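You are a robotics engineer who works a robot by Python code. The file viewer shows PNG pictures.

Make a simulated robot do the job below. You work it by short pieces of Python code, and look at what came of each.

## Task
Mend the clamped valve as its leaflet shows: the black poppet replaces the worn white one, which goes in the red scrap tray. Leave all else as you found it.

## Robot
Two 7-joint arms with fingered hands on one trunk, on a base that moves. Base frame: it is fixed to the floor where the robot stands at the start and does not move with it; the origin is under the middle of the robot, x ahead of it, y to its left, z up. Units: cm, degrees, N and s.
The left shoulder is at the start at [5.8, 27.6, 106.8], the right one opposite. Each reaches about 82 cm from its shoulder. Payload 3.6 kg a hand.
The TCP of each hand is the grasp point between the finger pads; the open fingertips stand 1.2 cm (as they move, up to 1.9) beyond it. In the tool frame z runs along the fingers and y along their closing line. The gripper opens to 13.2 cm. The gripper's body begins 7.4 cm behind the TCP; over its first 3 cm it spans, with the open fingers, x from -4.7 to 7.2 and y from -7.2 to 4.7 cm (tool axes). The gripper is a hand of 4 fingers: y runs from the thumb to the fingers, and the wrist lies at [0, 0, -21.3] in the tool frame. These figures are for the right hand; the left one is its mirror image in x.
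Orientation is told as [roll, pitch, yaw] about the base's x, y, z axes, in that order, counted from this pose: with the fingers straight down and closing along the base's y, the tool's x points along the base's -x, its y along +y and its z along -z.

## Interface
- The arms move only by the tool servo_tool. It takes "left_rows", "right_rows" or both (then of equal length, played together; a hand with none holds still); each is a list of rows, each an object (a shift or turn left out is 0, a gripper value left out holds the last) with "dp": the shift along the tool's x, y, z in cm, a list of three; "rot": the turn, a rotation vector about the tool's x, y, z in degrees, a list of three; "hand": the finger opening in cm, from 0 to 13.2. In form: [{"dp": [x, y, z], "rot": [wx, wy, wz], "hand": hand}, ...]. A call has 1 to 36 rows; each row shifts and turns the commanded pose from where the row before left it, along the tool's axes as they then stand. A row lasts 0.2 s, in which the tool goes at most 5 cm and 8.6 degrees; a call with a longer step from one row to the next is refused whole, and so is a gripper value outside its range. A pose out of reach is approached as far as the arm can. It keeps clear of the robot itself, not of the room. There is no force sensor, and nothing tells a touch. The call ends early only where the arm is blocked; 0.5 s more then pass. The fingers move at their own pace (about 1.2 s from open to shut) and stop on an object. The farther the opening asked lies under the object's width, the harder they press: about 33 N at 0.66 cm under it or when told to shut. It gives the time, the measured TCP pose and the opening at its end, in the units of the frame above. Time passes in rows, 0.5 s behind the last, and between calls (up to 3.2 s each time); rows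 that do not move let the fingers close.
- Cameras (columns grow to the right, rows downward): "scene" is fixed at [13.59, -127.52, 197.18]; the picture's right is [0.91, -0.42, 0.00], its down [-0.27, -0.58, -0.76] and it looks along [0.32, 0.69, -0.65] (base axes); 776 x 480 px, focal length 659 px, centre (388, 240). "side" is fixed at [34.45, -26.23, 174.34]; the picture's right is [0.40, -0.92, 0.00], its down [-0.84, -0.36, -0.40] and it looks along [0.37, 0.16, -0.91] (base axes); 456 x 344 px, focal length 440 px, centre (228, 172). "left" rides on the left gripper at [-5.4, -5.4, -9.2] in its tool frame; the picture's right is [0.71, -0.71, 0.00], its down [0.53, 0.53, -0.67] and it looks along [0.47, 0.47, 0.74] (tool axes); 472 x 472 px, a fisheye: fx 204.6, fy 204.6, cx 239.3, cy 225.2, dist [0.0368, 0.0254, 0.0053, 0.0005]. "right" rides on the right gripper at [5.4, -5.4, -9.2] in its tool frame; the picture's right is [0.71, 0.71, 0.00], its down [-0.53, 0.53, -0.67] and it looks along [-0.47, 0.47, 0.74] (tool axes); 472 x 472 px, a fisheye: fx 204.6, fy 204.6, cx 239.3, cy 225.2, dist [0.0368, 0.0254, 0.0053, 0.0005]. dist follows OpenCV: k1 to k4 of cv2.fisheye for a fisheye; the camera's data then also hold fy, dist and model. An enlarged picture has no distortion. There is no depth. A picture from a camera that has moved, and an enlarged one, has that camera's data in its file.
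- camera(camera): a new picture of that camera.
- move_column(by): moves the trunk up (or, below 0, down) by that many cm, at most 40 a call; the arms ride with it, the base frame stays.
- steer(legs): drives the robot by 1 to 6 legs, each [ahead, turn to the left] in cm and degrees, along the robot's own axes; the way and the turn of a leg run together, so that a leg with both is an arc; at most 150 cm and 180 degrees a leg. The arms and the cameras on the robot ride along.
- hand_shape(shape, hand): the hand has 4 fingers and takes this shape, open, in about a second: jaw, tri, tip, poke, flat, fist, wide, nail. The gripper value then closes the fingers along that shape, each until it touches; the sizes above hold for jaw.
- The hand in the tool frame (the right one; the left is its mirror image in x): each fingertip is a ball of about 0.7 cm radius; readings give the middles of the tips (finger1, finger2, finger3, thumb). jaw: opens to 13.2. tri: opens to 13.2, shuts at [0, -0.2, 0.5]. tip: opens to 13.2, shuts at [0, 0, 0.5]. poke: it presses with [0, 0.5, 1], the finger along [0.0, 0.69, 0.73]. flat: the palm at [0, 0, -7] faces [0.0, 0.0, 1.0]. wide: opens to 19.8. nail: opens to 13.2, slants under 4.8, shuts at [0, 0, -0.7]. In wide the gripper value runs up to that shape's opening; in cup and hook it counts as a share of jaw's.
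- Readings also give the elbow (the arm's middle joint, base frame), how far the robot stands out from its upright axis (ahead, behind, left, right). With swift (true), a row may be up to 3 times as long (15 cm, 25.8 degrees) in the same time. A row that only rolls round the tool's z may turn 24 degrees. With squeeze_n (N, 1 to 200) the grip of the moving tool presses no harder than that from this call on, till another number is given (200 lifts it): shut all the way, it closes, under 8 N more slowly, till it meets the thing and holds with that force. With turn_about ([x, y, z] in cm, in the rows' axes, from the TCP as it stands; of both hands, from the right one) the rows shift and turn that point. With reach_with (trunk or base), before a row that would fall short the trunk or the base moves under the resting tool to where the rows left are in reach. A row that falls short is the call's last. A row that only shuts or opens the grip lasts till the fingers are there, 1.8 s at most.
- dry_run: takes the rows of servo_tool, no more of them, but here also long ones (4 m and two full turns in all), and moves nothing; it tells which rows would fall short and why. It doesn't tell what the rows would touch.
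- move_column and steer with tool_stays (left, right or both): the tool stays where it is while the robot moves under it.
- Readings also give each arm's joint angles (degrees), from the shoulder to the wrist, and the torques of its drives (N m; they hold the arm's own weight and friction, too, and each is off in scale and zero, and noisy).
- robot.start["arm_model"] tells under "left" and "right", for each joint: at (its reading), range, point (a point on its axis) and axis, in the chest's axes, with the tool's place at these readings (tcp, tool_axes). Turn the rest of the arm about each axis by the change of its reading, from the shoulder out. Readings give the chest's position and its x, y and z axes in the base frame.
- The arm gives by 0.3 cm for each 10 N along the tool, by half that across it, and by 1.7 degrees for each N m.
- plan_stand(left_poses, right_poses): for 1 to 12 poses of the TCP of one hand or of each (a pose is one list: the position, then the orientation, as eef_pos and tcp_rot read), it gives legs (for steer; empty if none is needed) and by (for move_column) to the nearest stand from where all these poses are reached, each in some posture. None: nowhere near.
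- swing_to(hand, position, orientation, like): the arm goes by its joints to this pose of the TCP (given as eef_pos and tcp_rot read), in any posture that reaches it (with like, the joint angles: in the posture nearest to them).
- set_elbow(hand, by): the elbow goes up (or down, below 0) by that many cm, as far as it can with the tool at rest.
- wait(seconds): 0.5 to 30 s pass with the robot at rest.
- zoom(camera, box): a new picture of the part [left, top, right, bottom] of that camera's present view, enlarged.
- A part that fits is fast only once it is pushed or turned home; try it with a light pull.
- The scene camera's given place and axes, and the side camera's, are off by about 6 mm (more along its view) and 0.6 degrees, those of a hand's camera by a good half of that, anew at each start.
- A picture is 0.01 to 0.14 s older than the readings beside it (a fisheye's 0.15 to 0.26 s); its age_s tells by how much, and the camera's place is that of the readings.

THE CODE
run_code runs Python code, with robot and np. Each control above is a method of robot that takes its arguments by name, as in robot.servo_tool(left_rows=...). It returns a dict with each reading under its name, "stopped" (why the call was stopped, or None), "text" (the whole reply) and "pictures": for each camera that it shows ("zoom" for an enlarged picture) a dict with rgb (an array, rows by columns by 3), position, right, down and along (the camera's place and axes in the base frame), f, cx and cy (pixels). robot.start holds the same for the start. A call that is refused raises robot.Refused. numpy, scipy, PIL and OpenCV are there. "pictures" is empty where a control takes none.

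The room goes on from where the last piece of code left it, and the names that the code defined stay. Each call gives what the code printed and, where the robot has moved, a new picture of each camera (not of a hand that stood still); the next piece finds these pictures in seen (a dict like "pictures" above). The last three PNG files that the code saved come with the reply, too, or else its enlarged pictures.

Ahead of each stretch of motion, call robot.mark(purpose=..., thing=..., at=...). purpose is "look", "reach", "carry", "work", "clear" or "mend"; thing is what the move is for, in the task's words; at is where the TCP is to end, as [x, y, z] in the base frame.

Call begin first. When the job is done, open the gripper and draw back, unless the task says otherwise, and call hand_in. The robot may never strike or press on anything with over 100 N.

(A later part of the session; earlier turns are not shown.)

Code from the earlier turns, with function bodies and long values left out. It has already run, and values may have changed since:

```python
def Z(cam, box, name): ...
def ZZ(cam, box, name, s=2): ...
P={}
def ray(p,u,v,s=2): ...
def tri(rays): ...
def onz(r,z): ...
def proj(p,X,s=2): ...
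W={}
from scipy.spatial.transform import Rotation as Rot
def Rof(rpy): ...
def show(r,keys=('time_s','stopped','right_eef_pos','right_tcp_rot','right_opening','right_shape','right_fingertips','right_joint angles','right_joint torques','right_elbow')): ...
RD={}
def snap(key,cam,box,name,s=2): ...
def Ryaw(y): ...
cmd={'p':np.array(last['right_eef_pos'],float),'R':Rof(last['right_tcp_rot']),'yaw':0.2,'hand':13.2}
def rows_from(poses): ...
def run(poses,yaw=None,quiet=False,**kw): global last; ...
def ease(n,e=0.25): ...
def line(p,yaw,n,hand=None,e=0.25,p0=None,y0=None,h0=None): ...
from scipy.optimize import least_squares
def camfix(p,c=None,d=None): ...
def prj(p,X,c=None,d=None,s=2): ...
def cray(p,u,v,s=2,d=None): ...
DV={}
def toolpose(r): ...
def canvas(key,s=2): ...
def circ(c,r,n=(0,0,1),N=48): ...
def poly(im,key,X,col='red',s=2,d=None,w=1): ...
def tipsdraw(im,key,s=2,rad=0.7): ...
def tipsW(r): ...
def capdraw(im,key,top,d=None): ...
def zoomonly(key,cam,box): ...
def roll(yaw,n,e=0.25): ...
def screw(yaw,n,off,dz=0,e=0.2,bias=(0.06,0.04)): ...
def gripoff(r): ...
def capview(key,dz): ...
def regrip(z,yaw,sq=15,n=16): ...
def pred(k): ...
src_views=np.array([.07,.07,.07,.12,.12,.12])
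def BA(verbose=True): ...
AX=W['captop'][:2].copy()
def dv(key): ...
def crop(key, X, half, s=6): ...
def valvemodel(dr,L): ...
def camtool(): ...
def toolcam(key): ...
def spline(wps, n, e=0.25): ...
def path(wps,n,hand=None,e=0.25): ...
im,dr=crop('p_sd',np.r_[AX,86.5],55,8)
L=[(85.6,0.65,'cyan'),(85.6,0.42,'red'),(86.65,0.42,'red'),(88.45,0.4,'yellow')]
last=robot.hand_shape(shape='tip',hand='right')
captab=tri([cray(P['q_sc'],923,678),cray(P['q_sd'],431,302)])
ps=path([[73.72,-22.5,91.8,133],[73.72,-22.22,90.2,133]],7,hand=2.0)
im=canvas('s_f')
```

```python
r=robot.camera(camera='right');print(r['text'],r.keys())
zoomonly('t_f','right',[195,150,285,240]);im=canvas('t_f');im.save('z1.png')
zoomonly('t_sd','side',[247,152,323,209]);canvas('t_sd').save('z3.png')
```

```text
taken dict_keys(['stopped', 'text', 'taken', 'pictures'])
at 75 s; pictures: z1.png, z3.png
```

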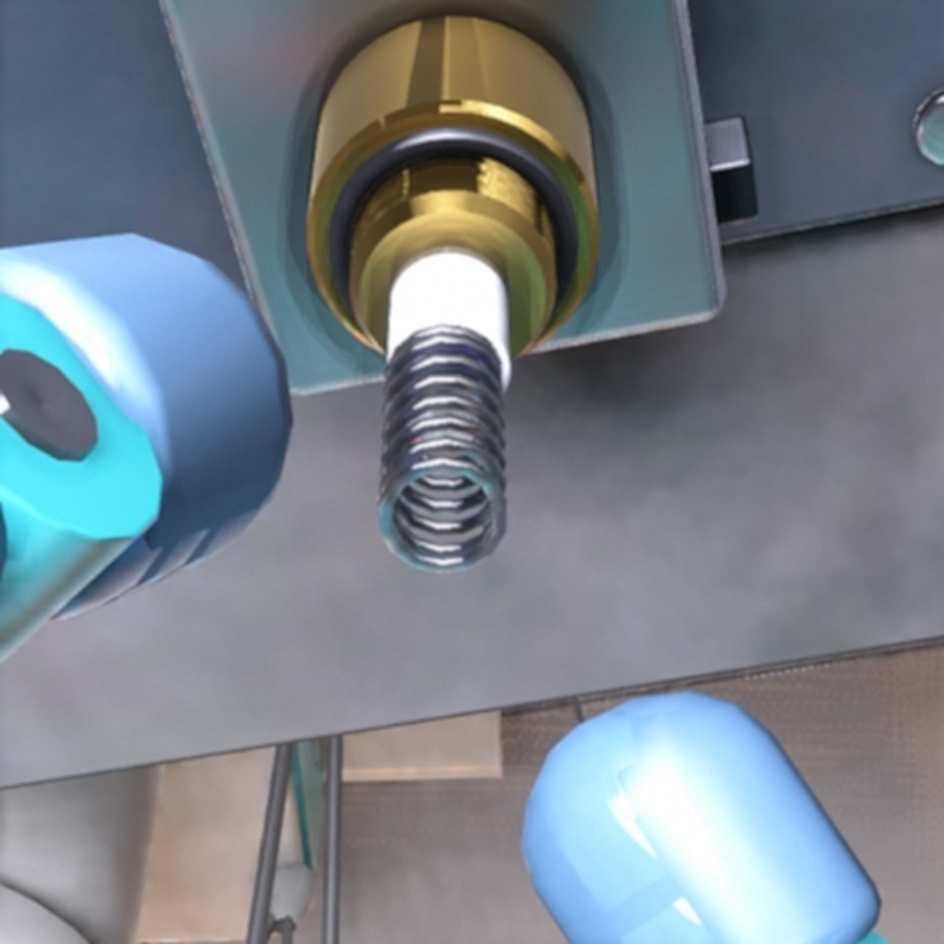

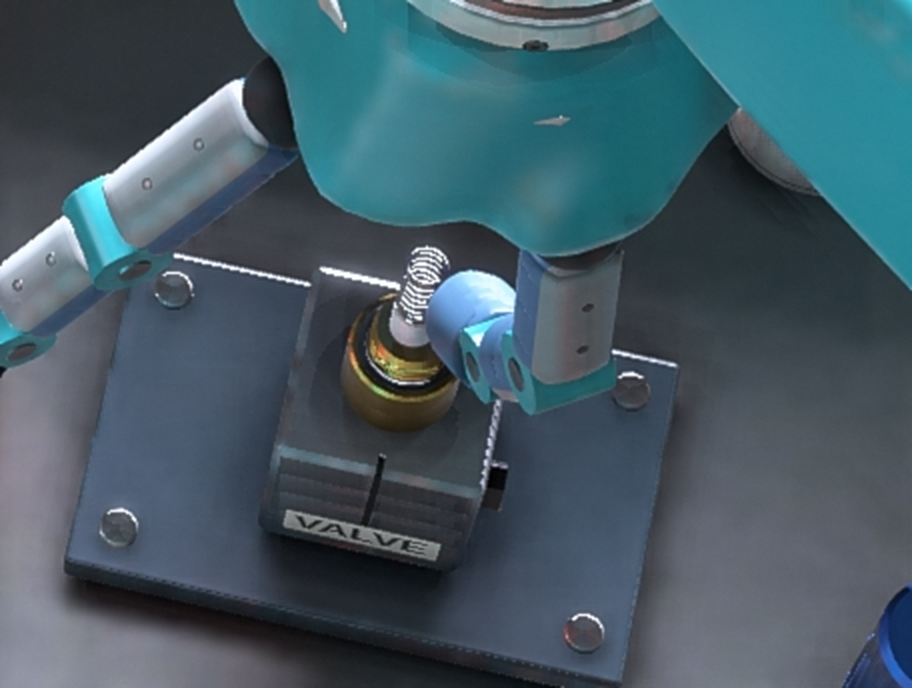

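```python
last=robot.wait(seconds=0.5);show(last)
ms=[];seenv=set()
for k in P:
    if P[k]['cam']=='right' and k in RD and k.split('_')[0] not in seenv:
        seenv.add(k.split('_')[0])
        p,R=toolpose(RD[k]);A=np.array([P[k]['right'],P[k]['down'],P[k]['along']]).T
        ms.append(np.r_[R.T@(P[k]['position']-p),(R.T@A).ravel()])
ms=np.array(ms);print(len(ms),np.round(ms.mean(0),4).tolist())
u,_,vt=np.linalg.svd(ms.mean(0)[3:].reshape(3,3));MA=u@vt;Mo=np.array([5.41,-5.41,-9.22])
def pnp(obs,sig=2.0):
    # obs: (pic,point,u,v)
    view=obs[0][0].split('_')[0]
    def f(d):
        res=[(prj(P[a],W[n] if isinstance(n,str) else n,d=d)-[u,v])/sig for a,n,u,v in obs]
        return np.r_[np.ravel(res),d/src_views]
    s=least_squares(f,np.zeros(6));DV[view]=s.x
    sd=np.sqrt(np.diag(np.linalg.inv(s.jac.T@s.jac)))
    print('pnp',view,s.x,'sd',sd,'res px',(f(s.x)[:-6]*sig).round(1))
    p,R=truetool(obs[0][0]);print('true tool',p,Rot.from_matrix(R@Ryaw(cmd['yaw']).T).as_rotvec(degrees=True),'minus cmd',p-cmd['p'])
    return p,R
def truetool(key):
    o,A=camfix(P[key],None,dv(key));ot,At=camfix(toolcam(key))
    R=A@At.T;return o-R@ot,R
p,R=pnp([('s_v','boltFR',715,638),('s_v','boltBR',700,322),('s_v','boltBL',142,452),('s_f','boltFL',87,298),('s_v','plateBR',750,243),('s_v','plateBL',79,405),('s_v','plateFR',760,665)])
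im=canvas('t_f');DV['t']=DV['s']
L=[(83.15,1.1,'lime'),(84.8,1.1,'lime'),(85.6,0.65,'cyan'),(85.72,0.42,'red'),(86.65,0.42,'red'),(88.3,0.4,'yellow')]
for z,rr,c in L: poly(im,'t_f',circ(np.r_[AX,z],rr),c,d=DV['s'])
o,A=camfix(P['t_f'],None,DV['s'])
for t in last['right_fingertips'][1::2]:
    c=p+R@np.array(t);poly(im,'t_f',circ(c,0.7,c-o),'yellow',d=DV['s'])
im.save('z1.png')
zoomonly('t_g','right',[170,150,290,270]);im=canvas('t_g')
for t in last['right_fingertips'][1::2]:
    c=p+R@np.array(t);poly(im,'t_g',circ(c,0.7,c-o),'yellow',d=DV['s'])
im.save('z2.png')
zoomonly('t_sd','side',[247,152,323,209]);im=canvas('t_sd')
for t in last['right_fingertips'][1::2]:
    c=p+R@np.array(t);poly(im,'t_sd',circ(c,0.7,c-P['t_sd']['position']),'yellow')
im.save('z3.png')
```

```text
time_s : 75.7
stopped : None
right_eef_pos : [73.65, -22.18, 90.09]
right_tcp_rot : [0.0, 0.2, 132.8]
right_opening : 2.31
right_shape : tip
right_fingertips : [[9.29, 0.0, -0.67], [-0.02, 1.12, 0.27], [-9.34, -0.03, -0.58], [0.01, -1.56, 0.44]]
right_joint angles : [71.8, 52.4, -71.4, 96.8, 83.7, -84.0, -164.3]
right_joint torques : [13.13, 6.56, 5.14, -0.38, -0.04, 0.08, -0.15]
right_elbow : [55.95, -45.19, 114.81]
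18 [5.4151, -5.4103, -9.2478, 0.7067, -0.5262, -0.4729, 0.7075, 0.5259, 0.4722, 0.0003, -0.6683, 0.7439]
pnp s [ 0.07  0.05 -0.06  0.04 -0.1  -0.11] sd [0.04 0.04 0.04 0.1  0.1  0.08] res px [ 0.6 -0.8  0.2  1.   1.4  0.4 -3.1 -1.5  0.5  0.4  1.2  0.7  0.3 -0.8]
true tool [ 73.74 -22.19  90.11] [-0.14 -0.2  -0.07] minus cmd [ 0.02  0.03 -0.09]
at 76 s; pictures: scene, side, z1.png, z2.png, z3.png
```

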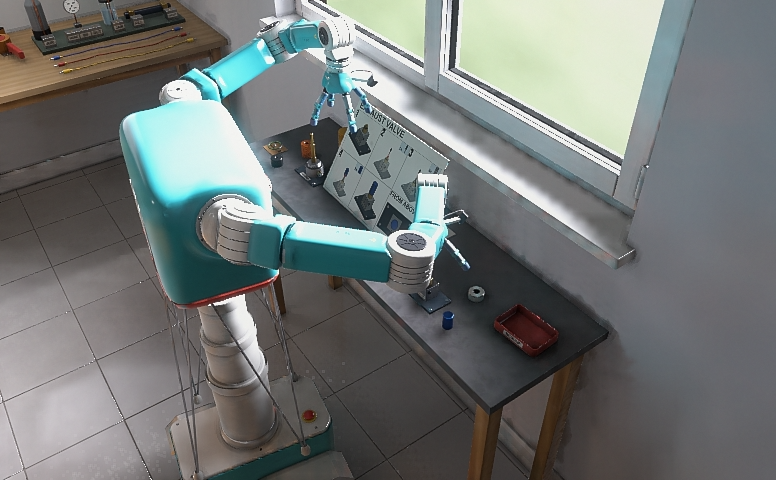

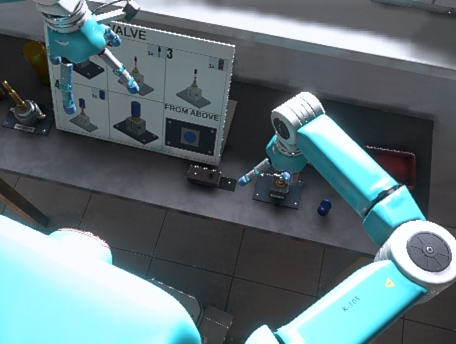

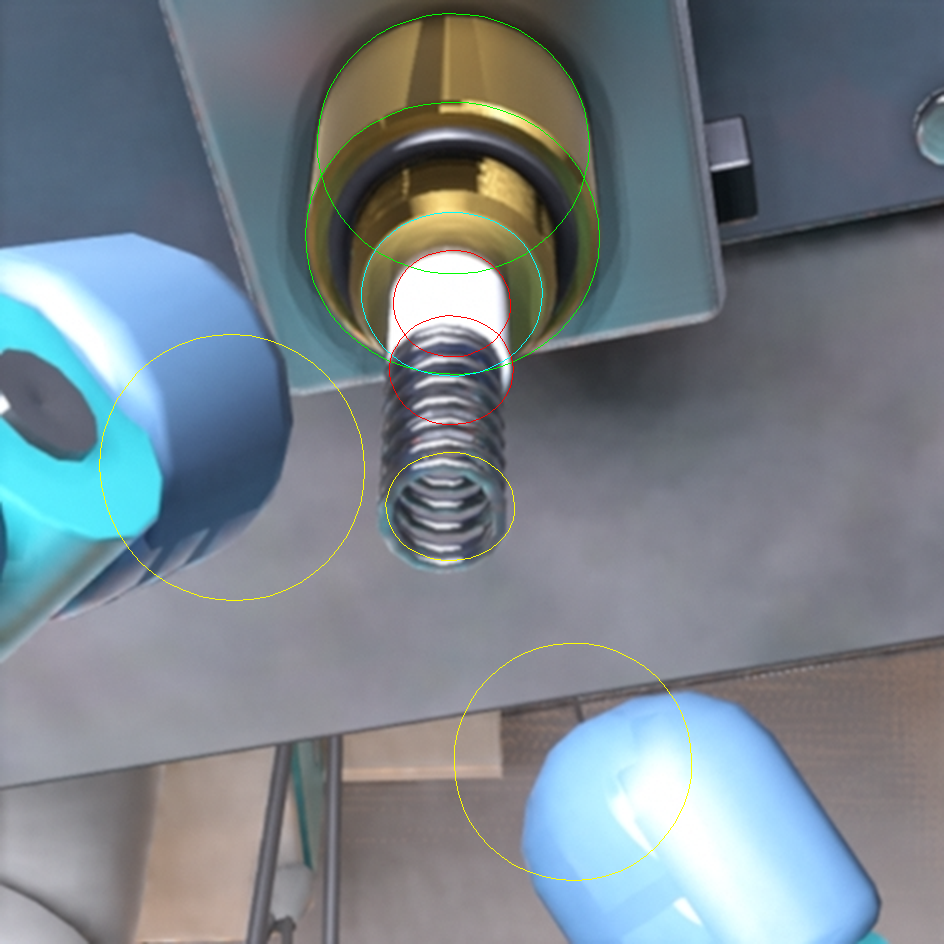

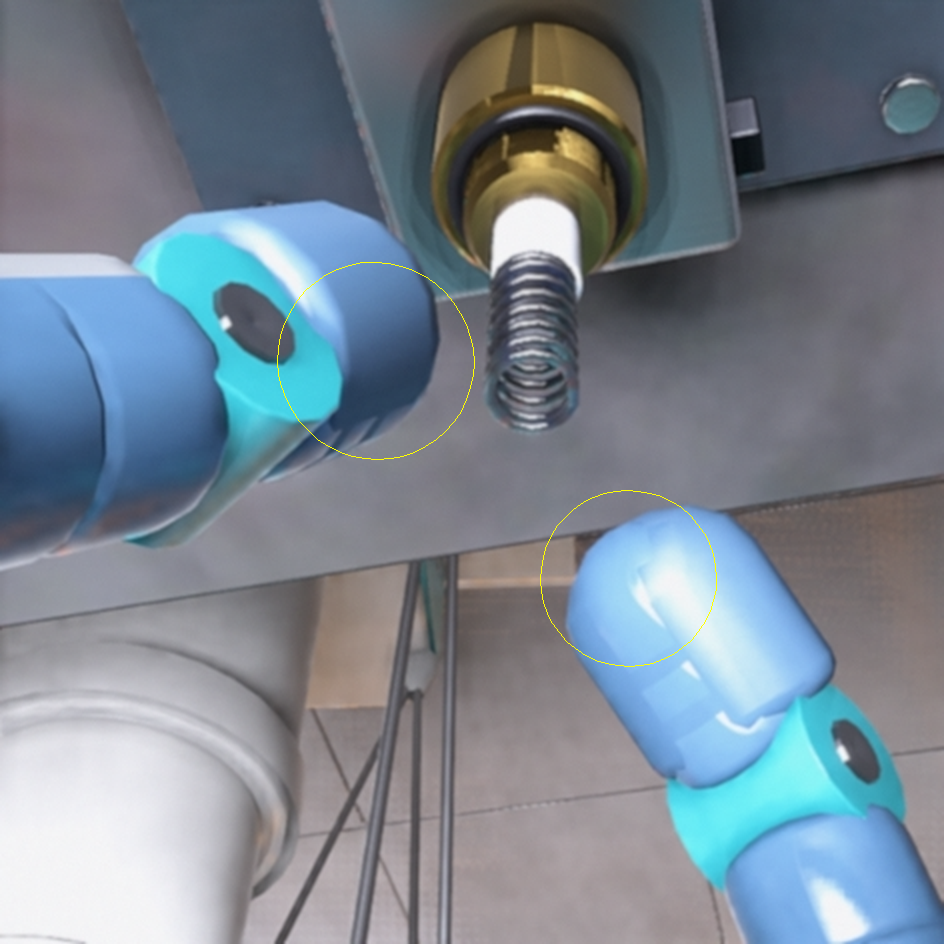

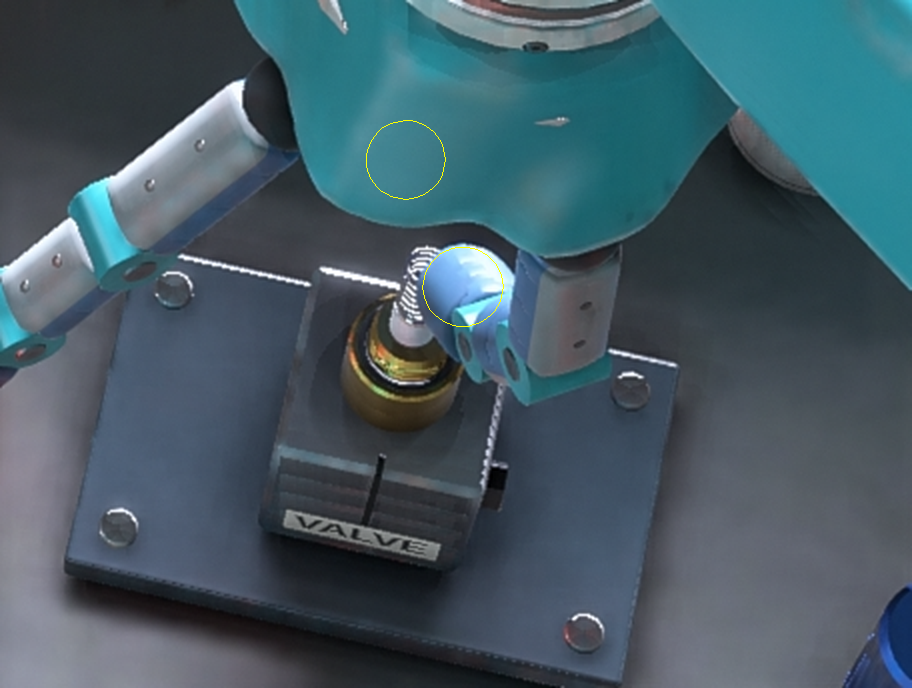

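```python
last=robot.wait(seconds=1.0);show(last)
def tips2(im,key,p,R,r,d=None):
    o,A=camfix(P[key],None,d)
    for t in r['right_fingertips'][1::2]:
        c=p+R@np.array(t);poly(im,key,circ(c,0.7,c-o),'yellow',d=d)
zoomonly('t_g','right',[170,150,290,270]);im=canvas('t_g');tips2(im,'t_g',p,R,last,DV['s']);im.save('z2.png')
zoomonly('t_sd','side',[247,152,323,209]);im=canvas('t_sd');tips2(im,'t_sd',p,R,last);im.save('z3.png')
```

```text
time_s : 76.7
stopped : None
right_eef_pos : [73.65, -22.17, 90.09]
right_tcp_rot : [0.0, 0.2, 132.8]
right_opening : 1.98
right_shape : tip
right_fingertips : [[9.6, 0.07, -0.94], [-0.01, 1.62, 0.51], [-9.6, -0.04, -1.02], [0.04, -1.71, 0.53]]
right_joint angles : [71.8, 52.4, -71.4, 96.8, 83.7, -84.0, -164.3]
right_joint torques : [13.3, 6.84, 5.4, -0.15, -0.05, 0.1, -0.19]
right_elbow : [55.95, -45.19, 114.81]
at 77 s; pictures: scene, right, side, z2.png, z3.png
```

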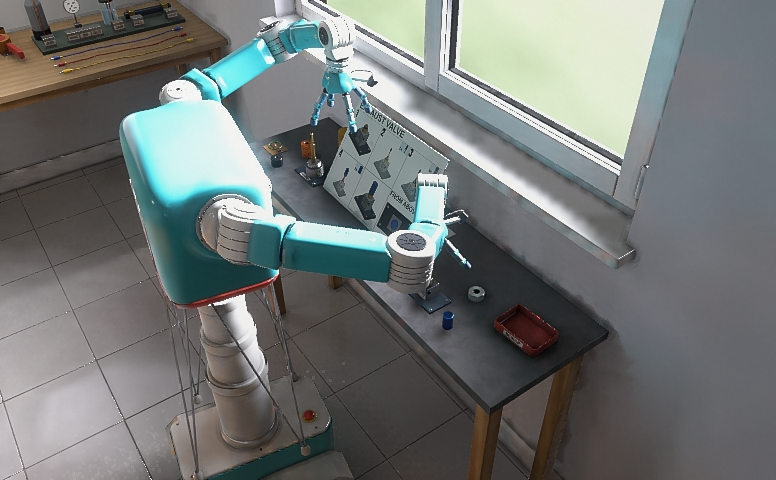

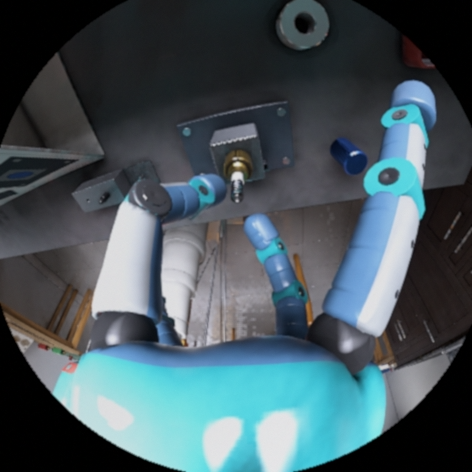

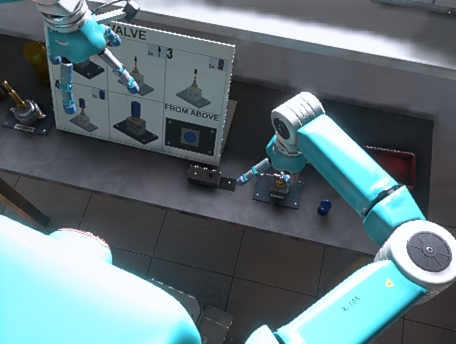

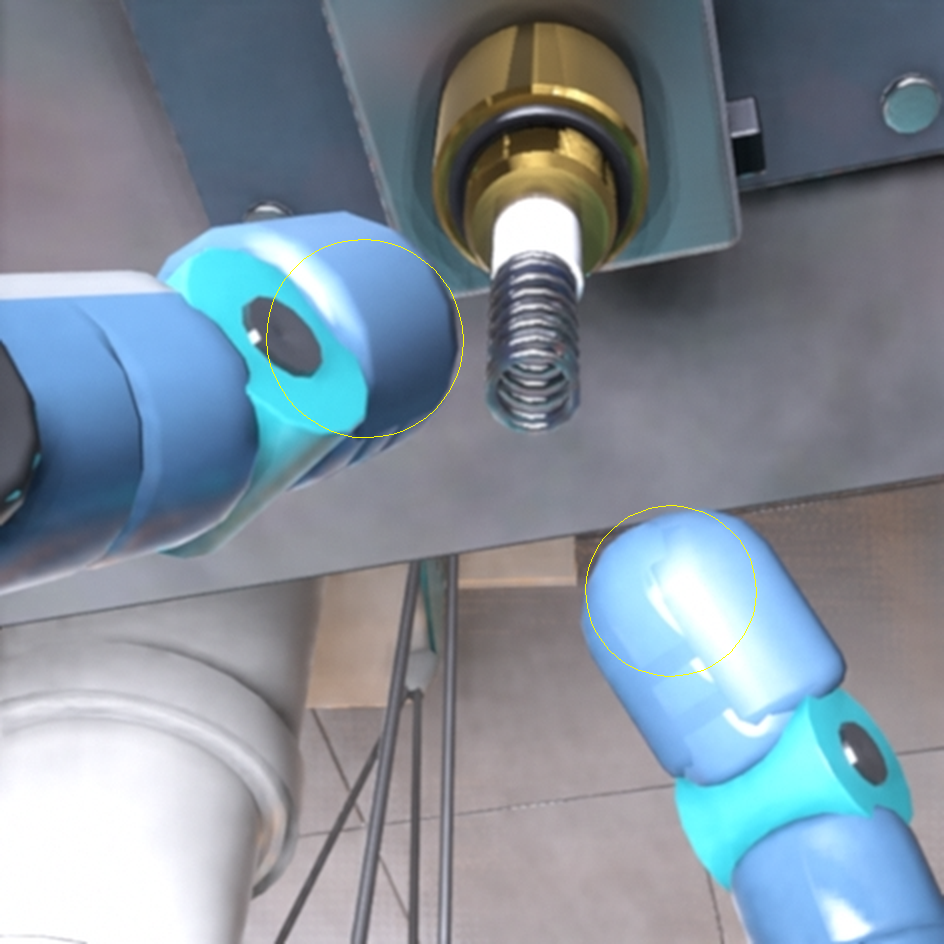

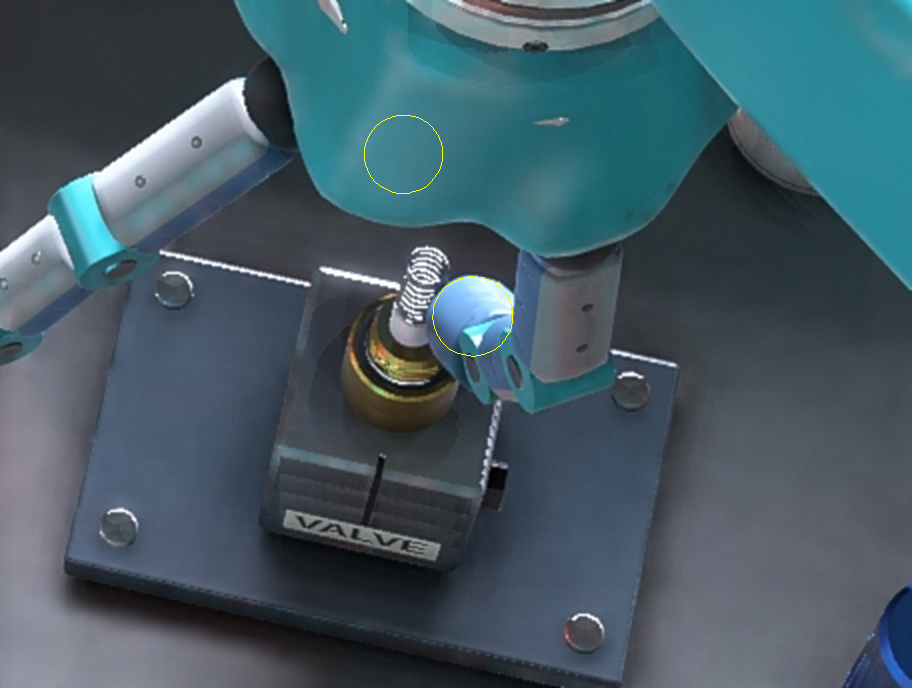

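```python
r=run(line([73.64,-22.24,88.42],133,4,None,e=0.3))
zoomonly('u_v','right',[170,85,315,200]);canvas('u_v').save('z1.png');pred('u_v')
zoomonly('u_f','right',[195,160,285,250]);canvas('u_f').save('z2.png')
zoomonly('u_sd','side',[247,152,323,209]);canvas('u_sd').save('z3.png')
```

```text
time_s : 78.0
stopped : None
right_eef_pos : [73.55, -22.13, 88.32]
right_tcp_rot : [0.0, 0.2, 132.8]
right_opening : 1.98
right_shape : tip
right_fingertips : [[9.61, -0.05, -0.85], [-0.01, 1.62, 0.51], [-9.6, -0.04, -1.02], [0.04, -1.71, 0.53]]
right_joint angles : [70.2, 51.6, -72.1, 96.2, 82.1, -82.5, -164.4]
right_joint torques : [12.96, 6.12, 5.08, -0.14, -0.14, 0.12, -0.21]
right_elbow : [56.11, -44.86, 113.93]
cmd [ 73.64 -22.24  88.42] 133 err [-0.09  0.11 -0.1 ] [-0.15 -0.14 -0.2 ]
u_v {'boltFR': [737.0, 668.0], 'boltBR': [726.0, 332.0], 'plateBR': [782.0, 245.0], 'plateFR': [785.0, 696.0], 'boltBL': [120.0, 470.0], 'boltFL': [231.0, 762.0], 'plateBL': [51.0, 420.0], 'plateFL': [206.0, 802.0]}
at 78 s; pictures: scene, right, side, z1.png, z2.png, z3.png
```

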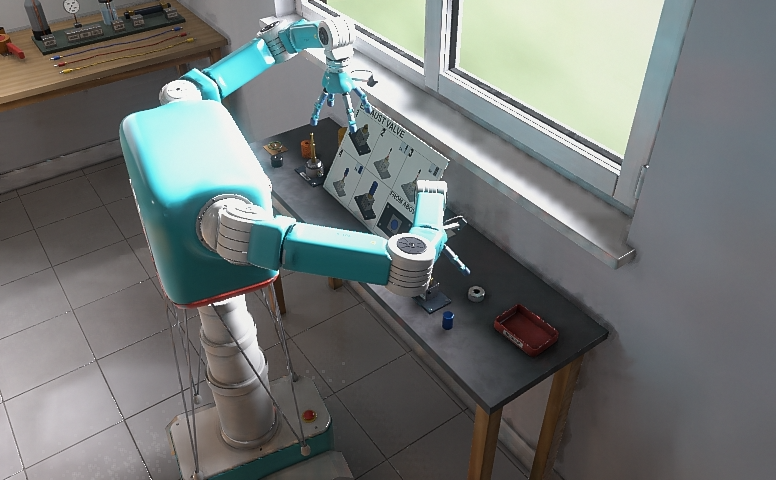

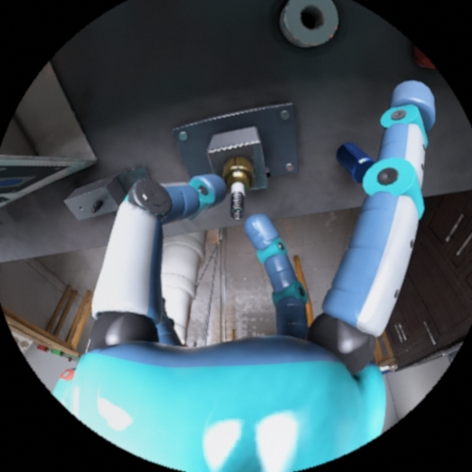

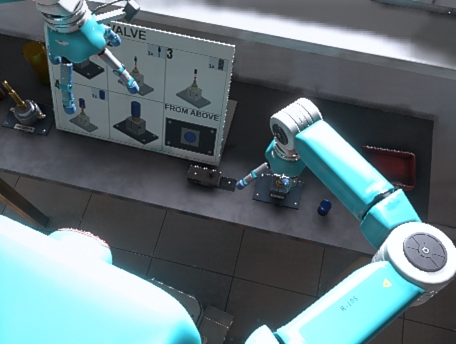

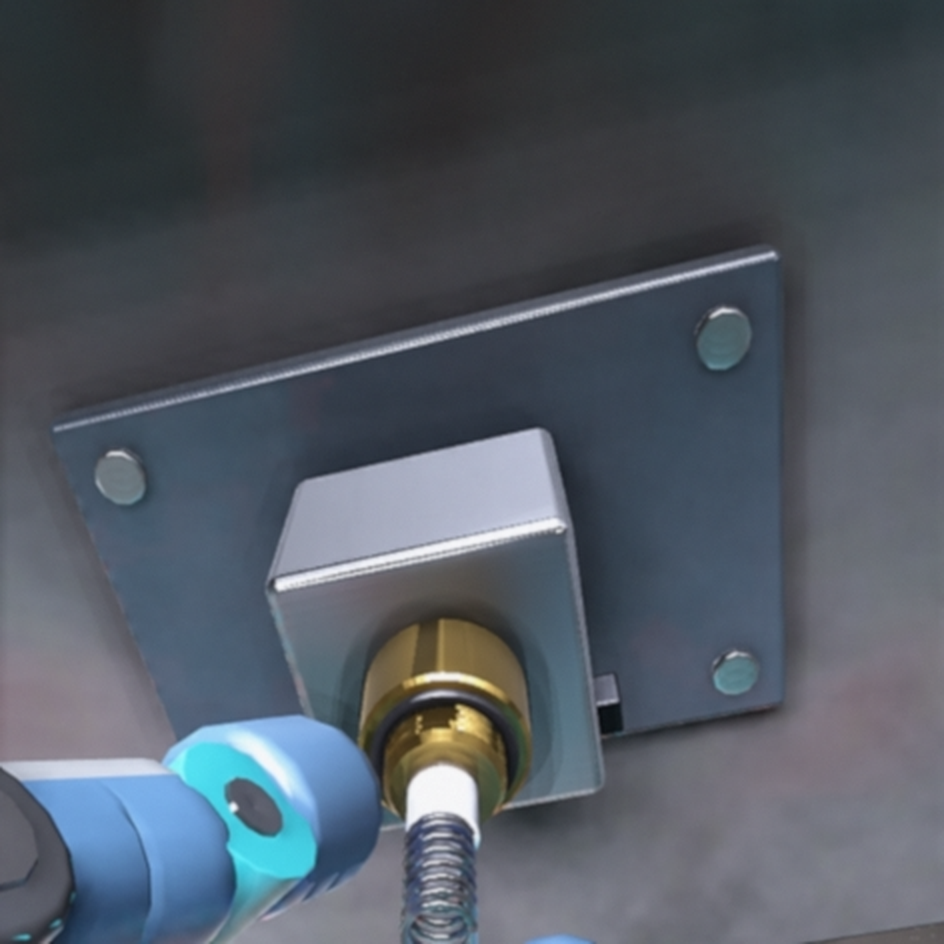

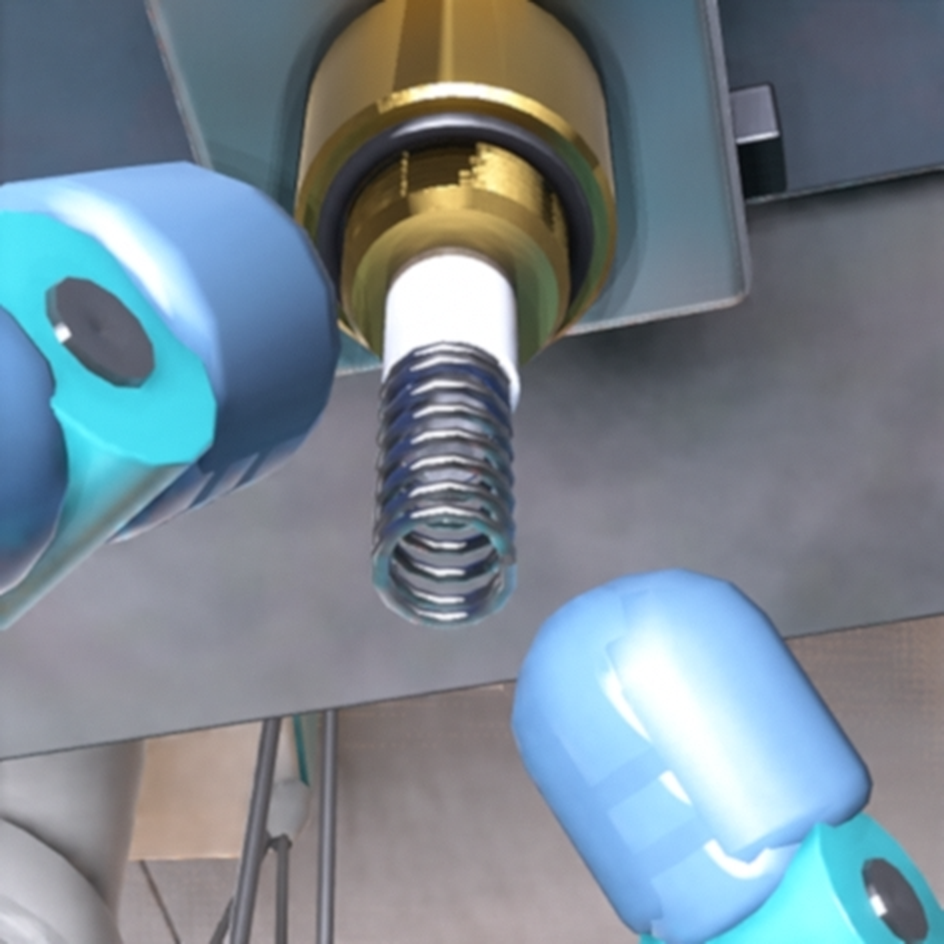

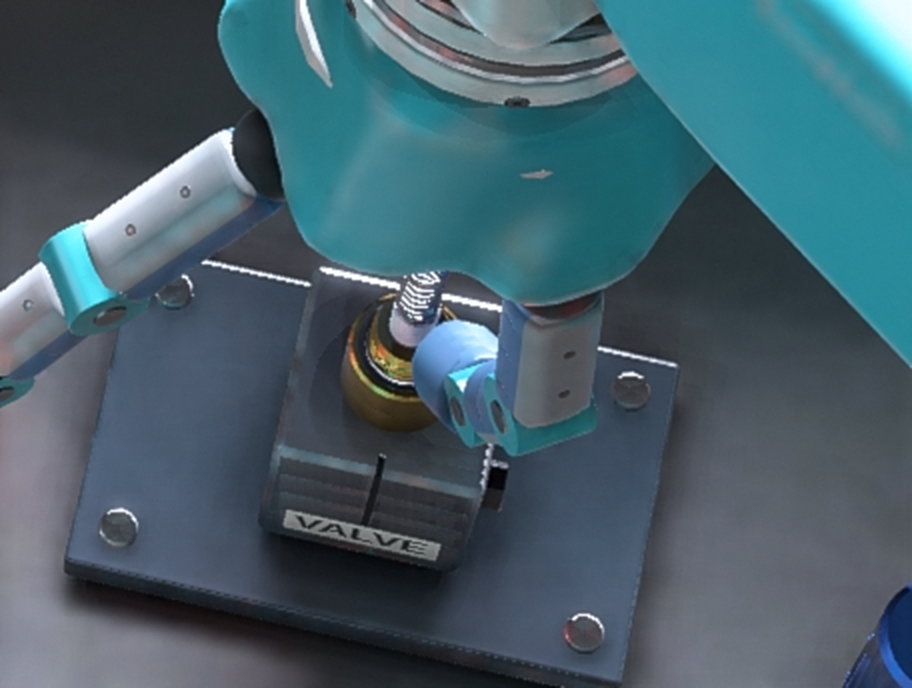

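```python
p,R=pnp([('u_v','boltFR',735,673),('u_v','boltBR',723,340),('u_v','boltBL',120,478),('u_v','plateBR',779,254),('u_v','plateBL',53,429),('u_v','plateFR',784,702)])
st=onz(cray(P['u_f'],444,570,d=DV['u']),88.31);print('spring top',st,'in tool',R.T@(st-p))
im=canvas('u_f');tips2(im,'u_f',p,R,last,DV['u'])
for z,rr,c in L: poly(im,'u_f',circ(np.r_[AX,z],rr),c,d=DV['u'])
poly(im,'u_f',np.array([p+R@[0,-1.7,.5],p+R@[0,1.7,.5]]),'magenta',d=DV['u']);poly(im,'u_f',np.array([p+R@[0,0,-.5],p+R@[0,0,2]]),'magenta',d=DV['u']);im.save('z1.png')
im=canvas('u_sd');tips2(im,'u_sd',p,R,last);im.save('z2.png')
```

```text
pnp u [ 0.08 -0.02  0.01 -0.02 -0.08 -0.05] sd [0.03 0.04 0.04 0.1  0.1  0.09] res px [ 0.8  0.7  0.6  0.2  0.6 -0.   0.2  0.1 -1.1 -1.2 -1.  -0.4]
true tool [ 73.64 -22.17  88.38] [-0.09 -0.19 -0.03] minus cmd [-0.    0.07 -0.04]
spring top [ 73.64 -22.2   88.31] in tool [0.02 0.02 0.07]
at 78 s; pictures: z1.png, z2.png
```

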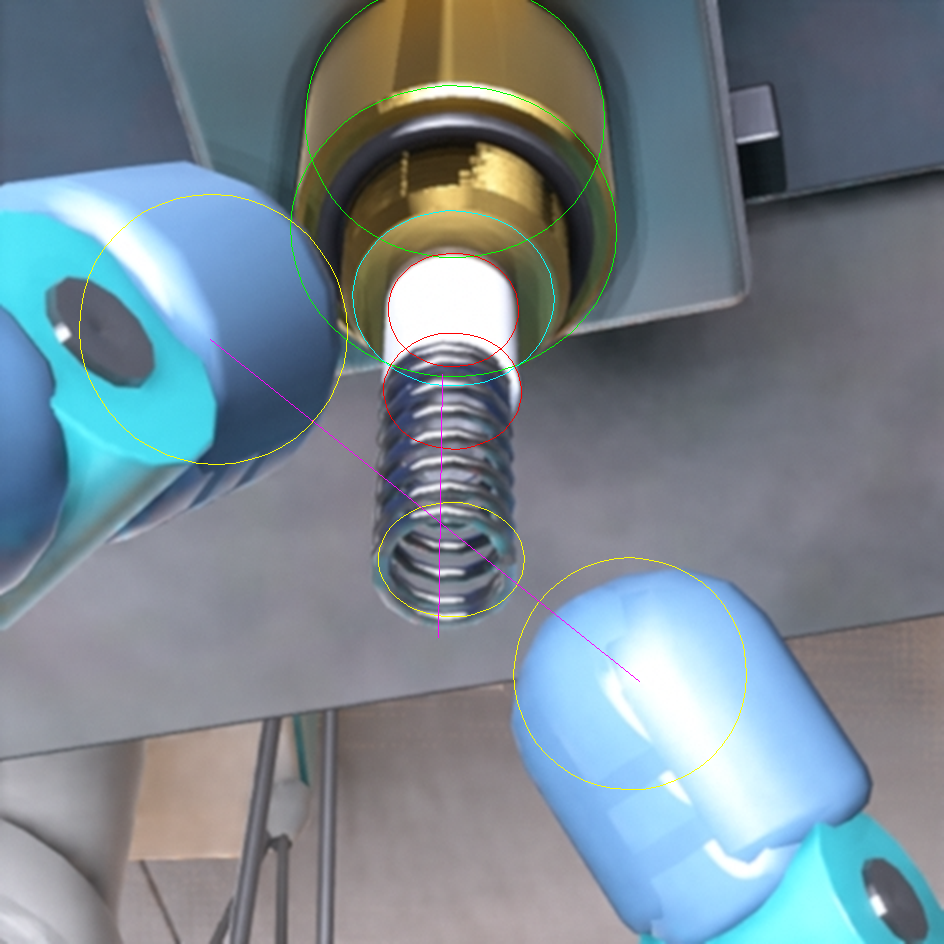

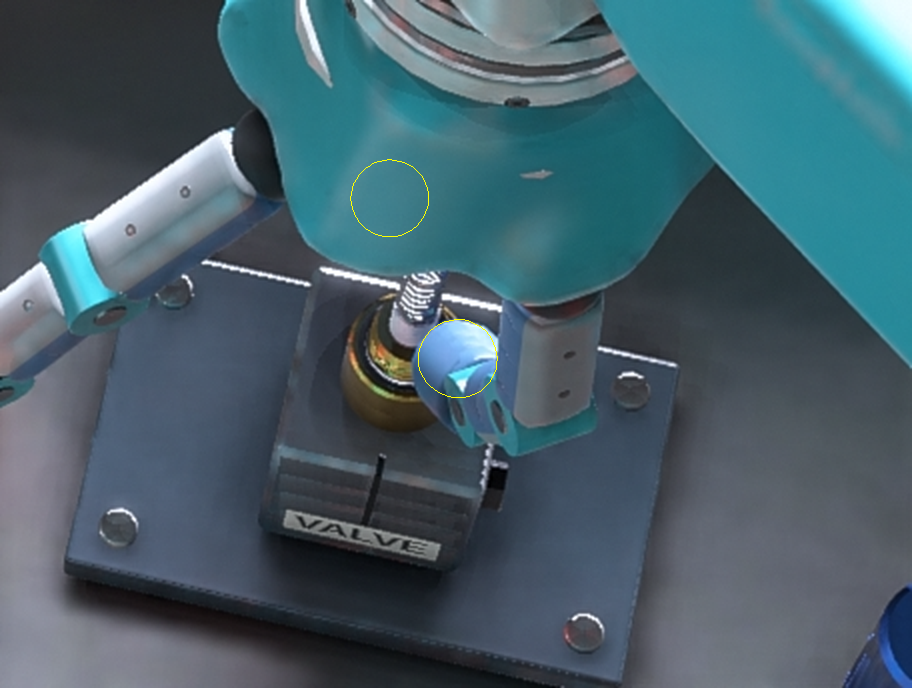

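```python
q=cmd['p']+[0,0,-0.12]
r=run([(q,cmd['R'],1.5),(q,cmd['R'],1.1),(q,cmd['R'],0.0),(q,cmd['R'],0.0)],squeeze_n=8)
zoomonly('v_f','right',[195,160,285,250]);canvas('v_f').save('z2.png')
zoomonly('v_sd','side',[247,152,323,209]);canvas('v_sd').save('z3.png')
```

```text
time_s : 80.0
stopped : None
right_eef_pos : [73.54, -22.21, 88.16]
right_tcp_rot : [0.0, 0.2, 132.8]
right_opening : 1.06
right_shape : tip
right_fingertips : [[8.36, 0.0, 0.02], [-0.04, 0.71, 0.3], [-8.41, -0.06, 0.06], [-0.02, -0.91, 0.31]]
right_joint angles : [70.0, 51.5, -72.2, 96.2, 81.9, -82.3, -164.3]
right_joint torques : [13.15, 6.81, 5.4, -0.42, -0.1, 0.04, -0.18]
right_elbow : [55.84, -44.94, 113.67]
cmd [ 73.64 -22.24  88.3 ] 133 err [-0.1   0.03 -0.14] [-0.15 -0.14 -0.2 ]
at 80 s; pictures: scene, right, side, z2.png, z3.png
```

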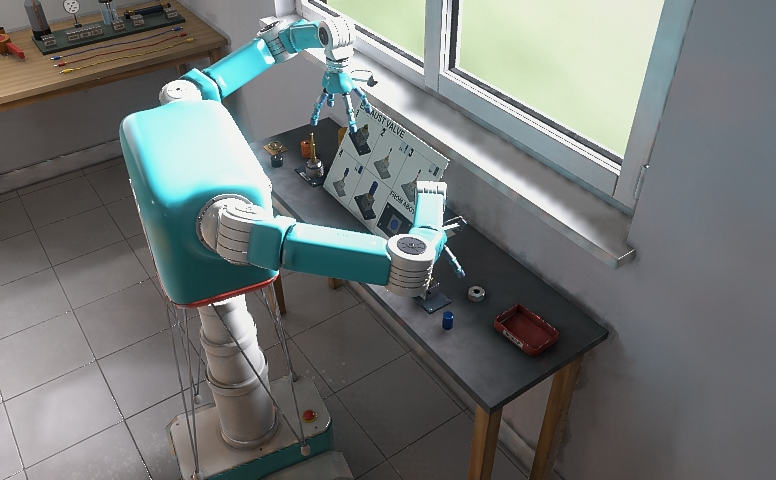

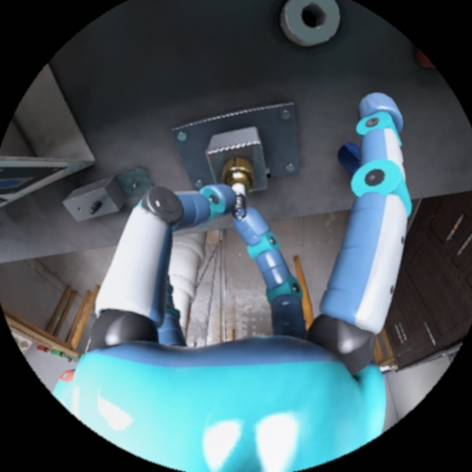

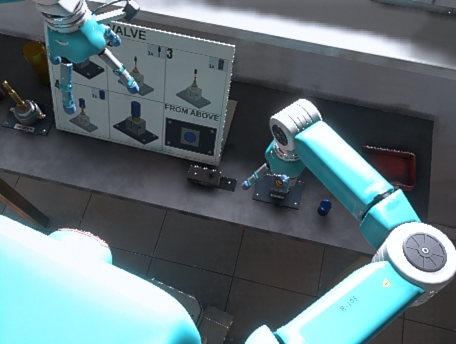

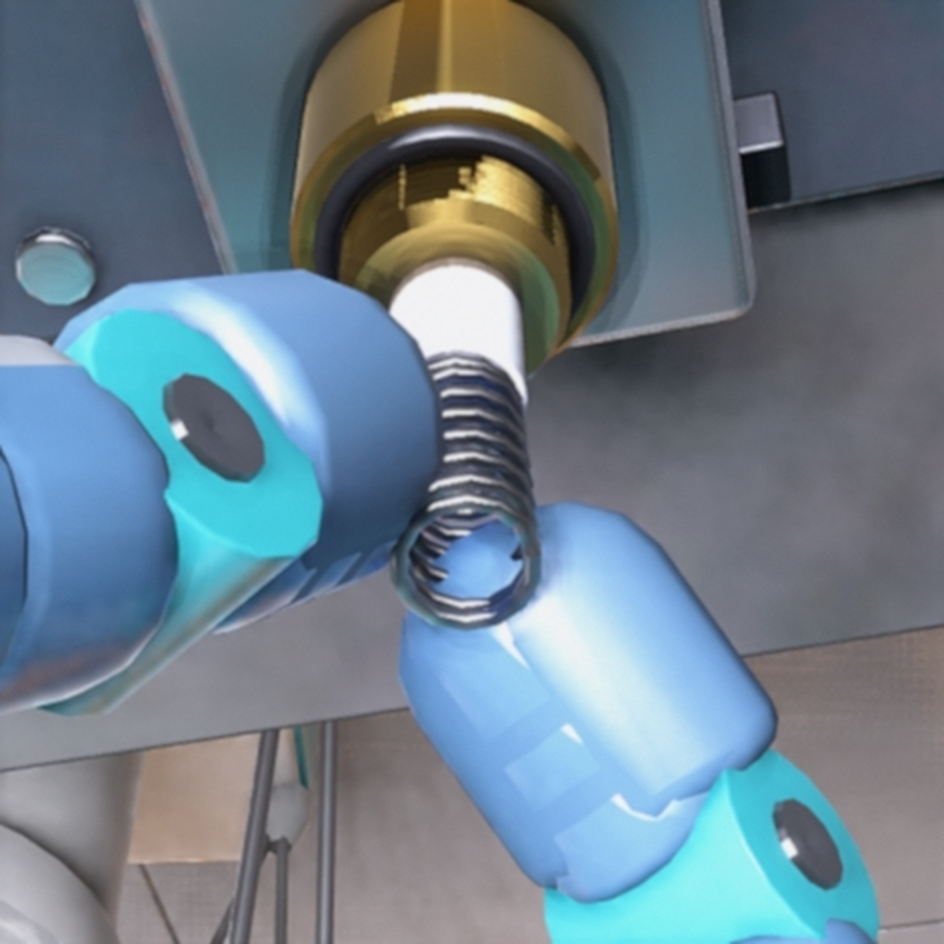

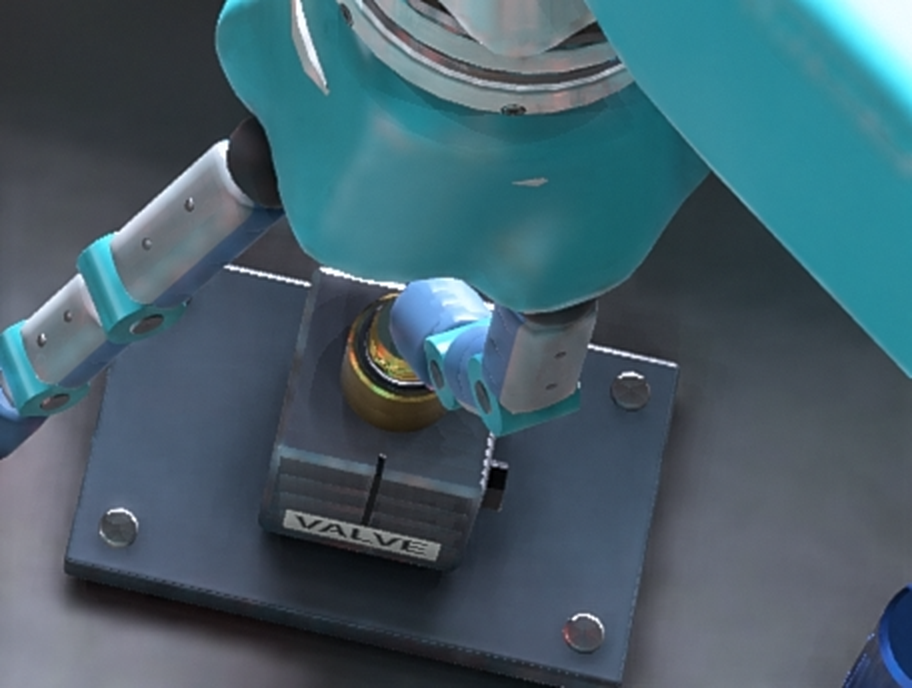

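```python
last=robot.wait(seconds=0.5);show(last)
zoomonly('w_f','right',[195,160,285,250]);canvas('w_f').save('z2.png')
```

```text
time_s : 80.5
stopped : None
right_eef_pos : [73.54, -22.2, 88.18]
right_tcp_rot : [0.0, 0.2, 132.8]
right_opening : 0.86
right_shape : tip
right_fingertips : [[7.93, -0.01, 0.34], [0.06, 0.83, 0.45], [-8.34, -0.01, 0.06], [0.01, -0.98, 0.37]]
right_joint angles : [70.1, 51.5, -72.2, 96.2, 81.9, -82.4, -164.3]
right_joint torques : [13.39, 7.28, 5.06, 0.03, -0.1, 0.09, -0.19]
right_elbow : [55.84, -44.94, 113.67]
at 80 s; pictures: scene, side, z2.png
```

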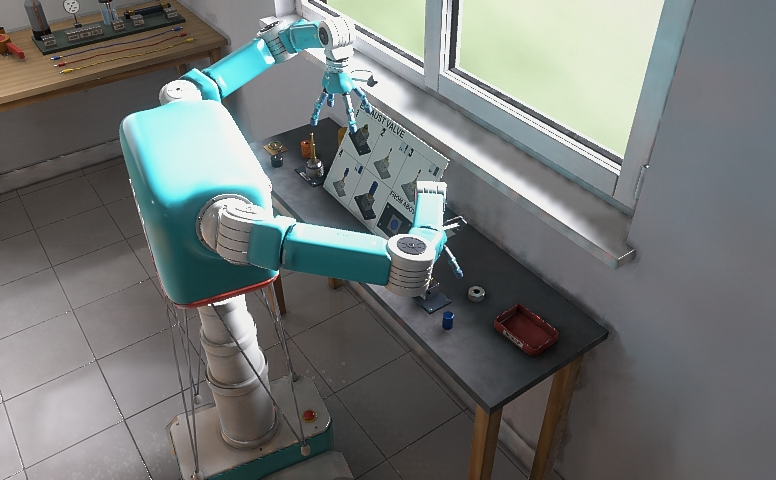

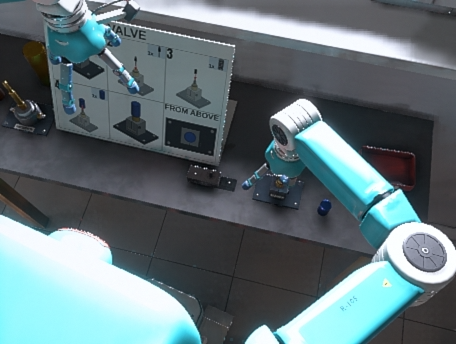

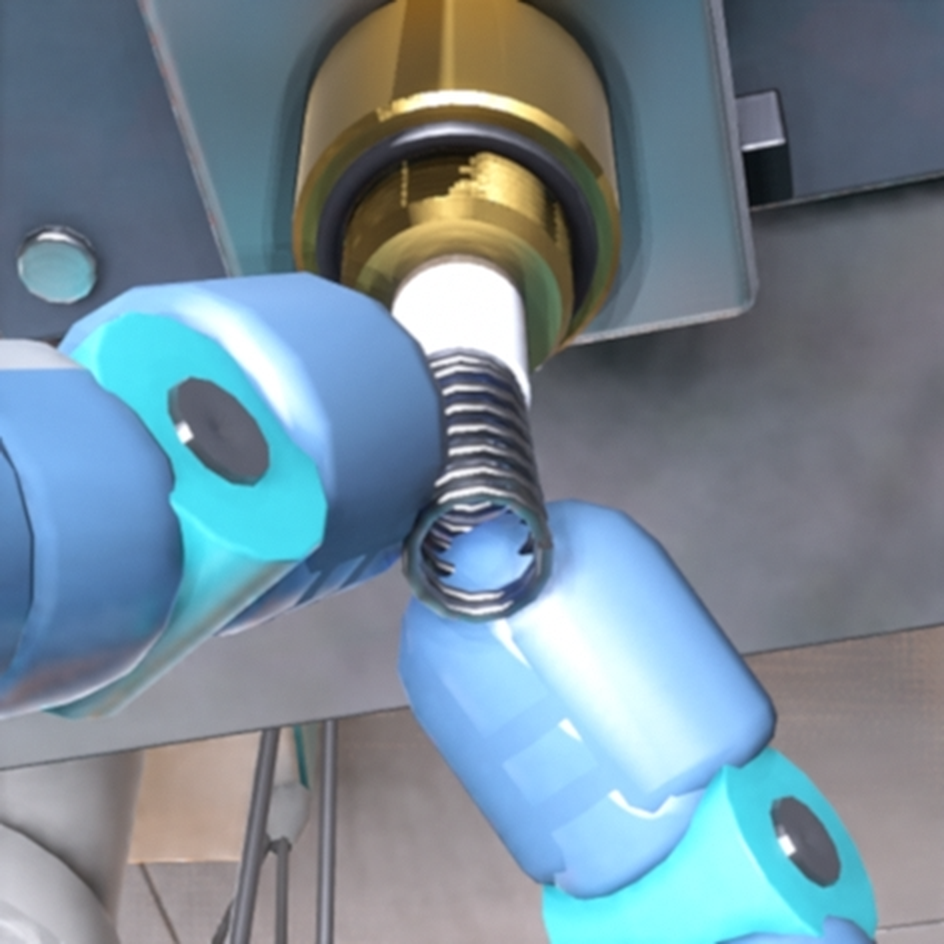

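```python
zoomonly('x_f','right',[195,160,285,250]);canvas('x_f').save('z1.png')
last=robot.wait(seconds=1.0);show(last)
zoomonly('y_f','right',[195,160,285,250]);canvas('y_f').save('z2.png')
```

```text
time_s : 81.5
stopped : None
right_eef_pos : [73.53, -22.21, 88.19]
right_tcp_rot : [0.0, 0.2, 132.8]
right_opening : 0.76
right_shape : tip
right_fingertips : [[8.04, -0.01, 0.09], [-0.05, 0.65, 0.34], [-8.28, -0.04, 0.05], [0.04, -0.93, 0.41]]
right_joint angles : [70.1, 51.5, -72.2, 96.2, 81.9, -82.4, -164.3]
right_joint torques : [12.96, 7.06, 4.84, -0.08, -0.18, 0.11, -0.2]
right_elbow : [55.84, -44.94, 113.67]
at 81 s; pictures: scene, side, z1.png, z2.png
```

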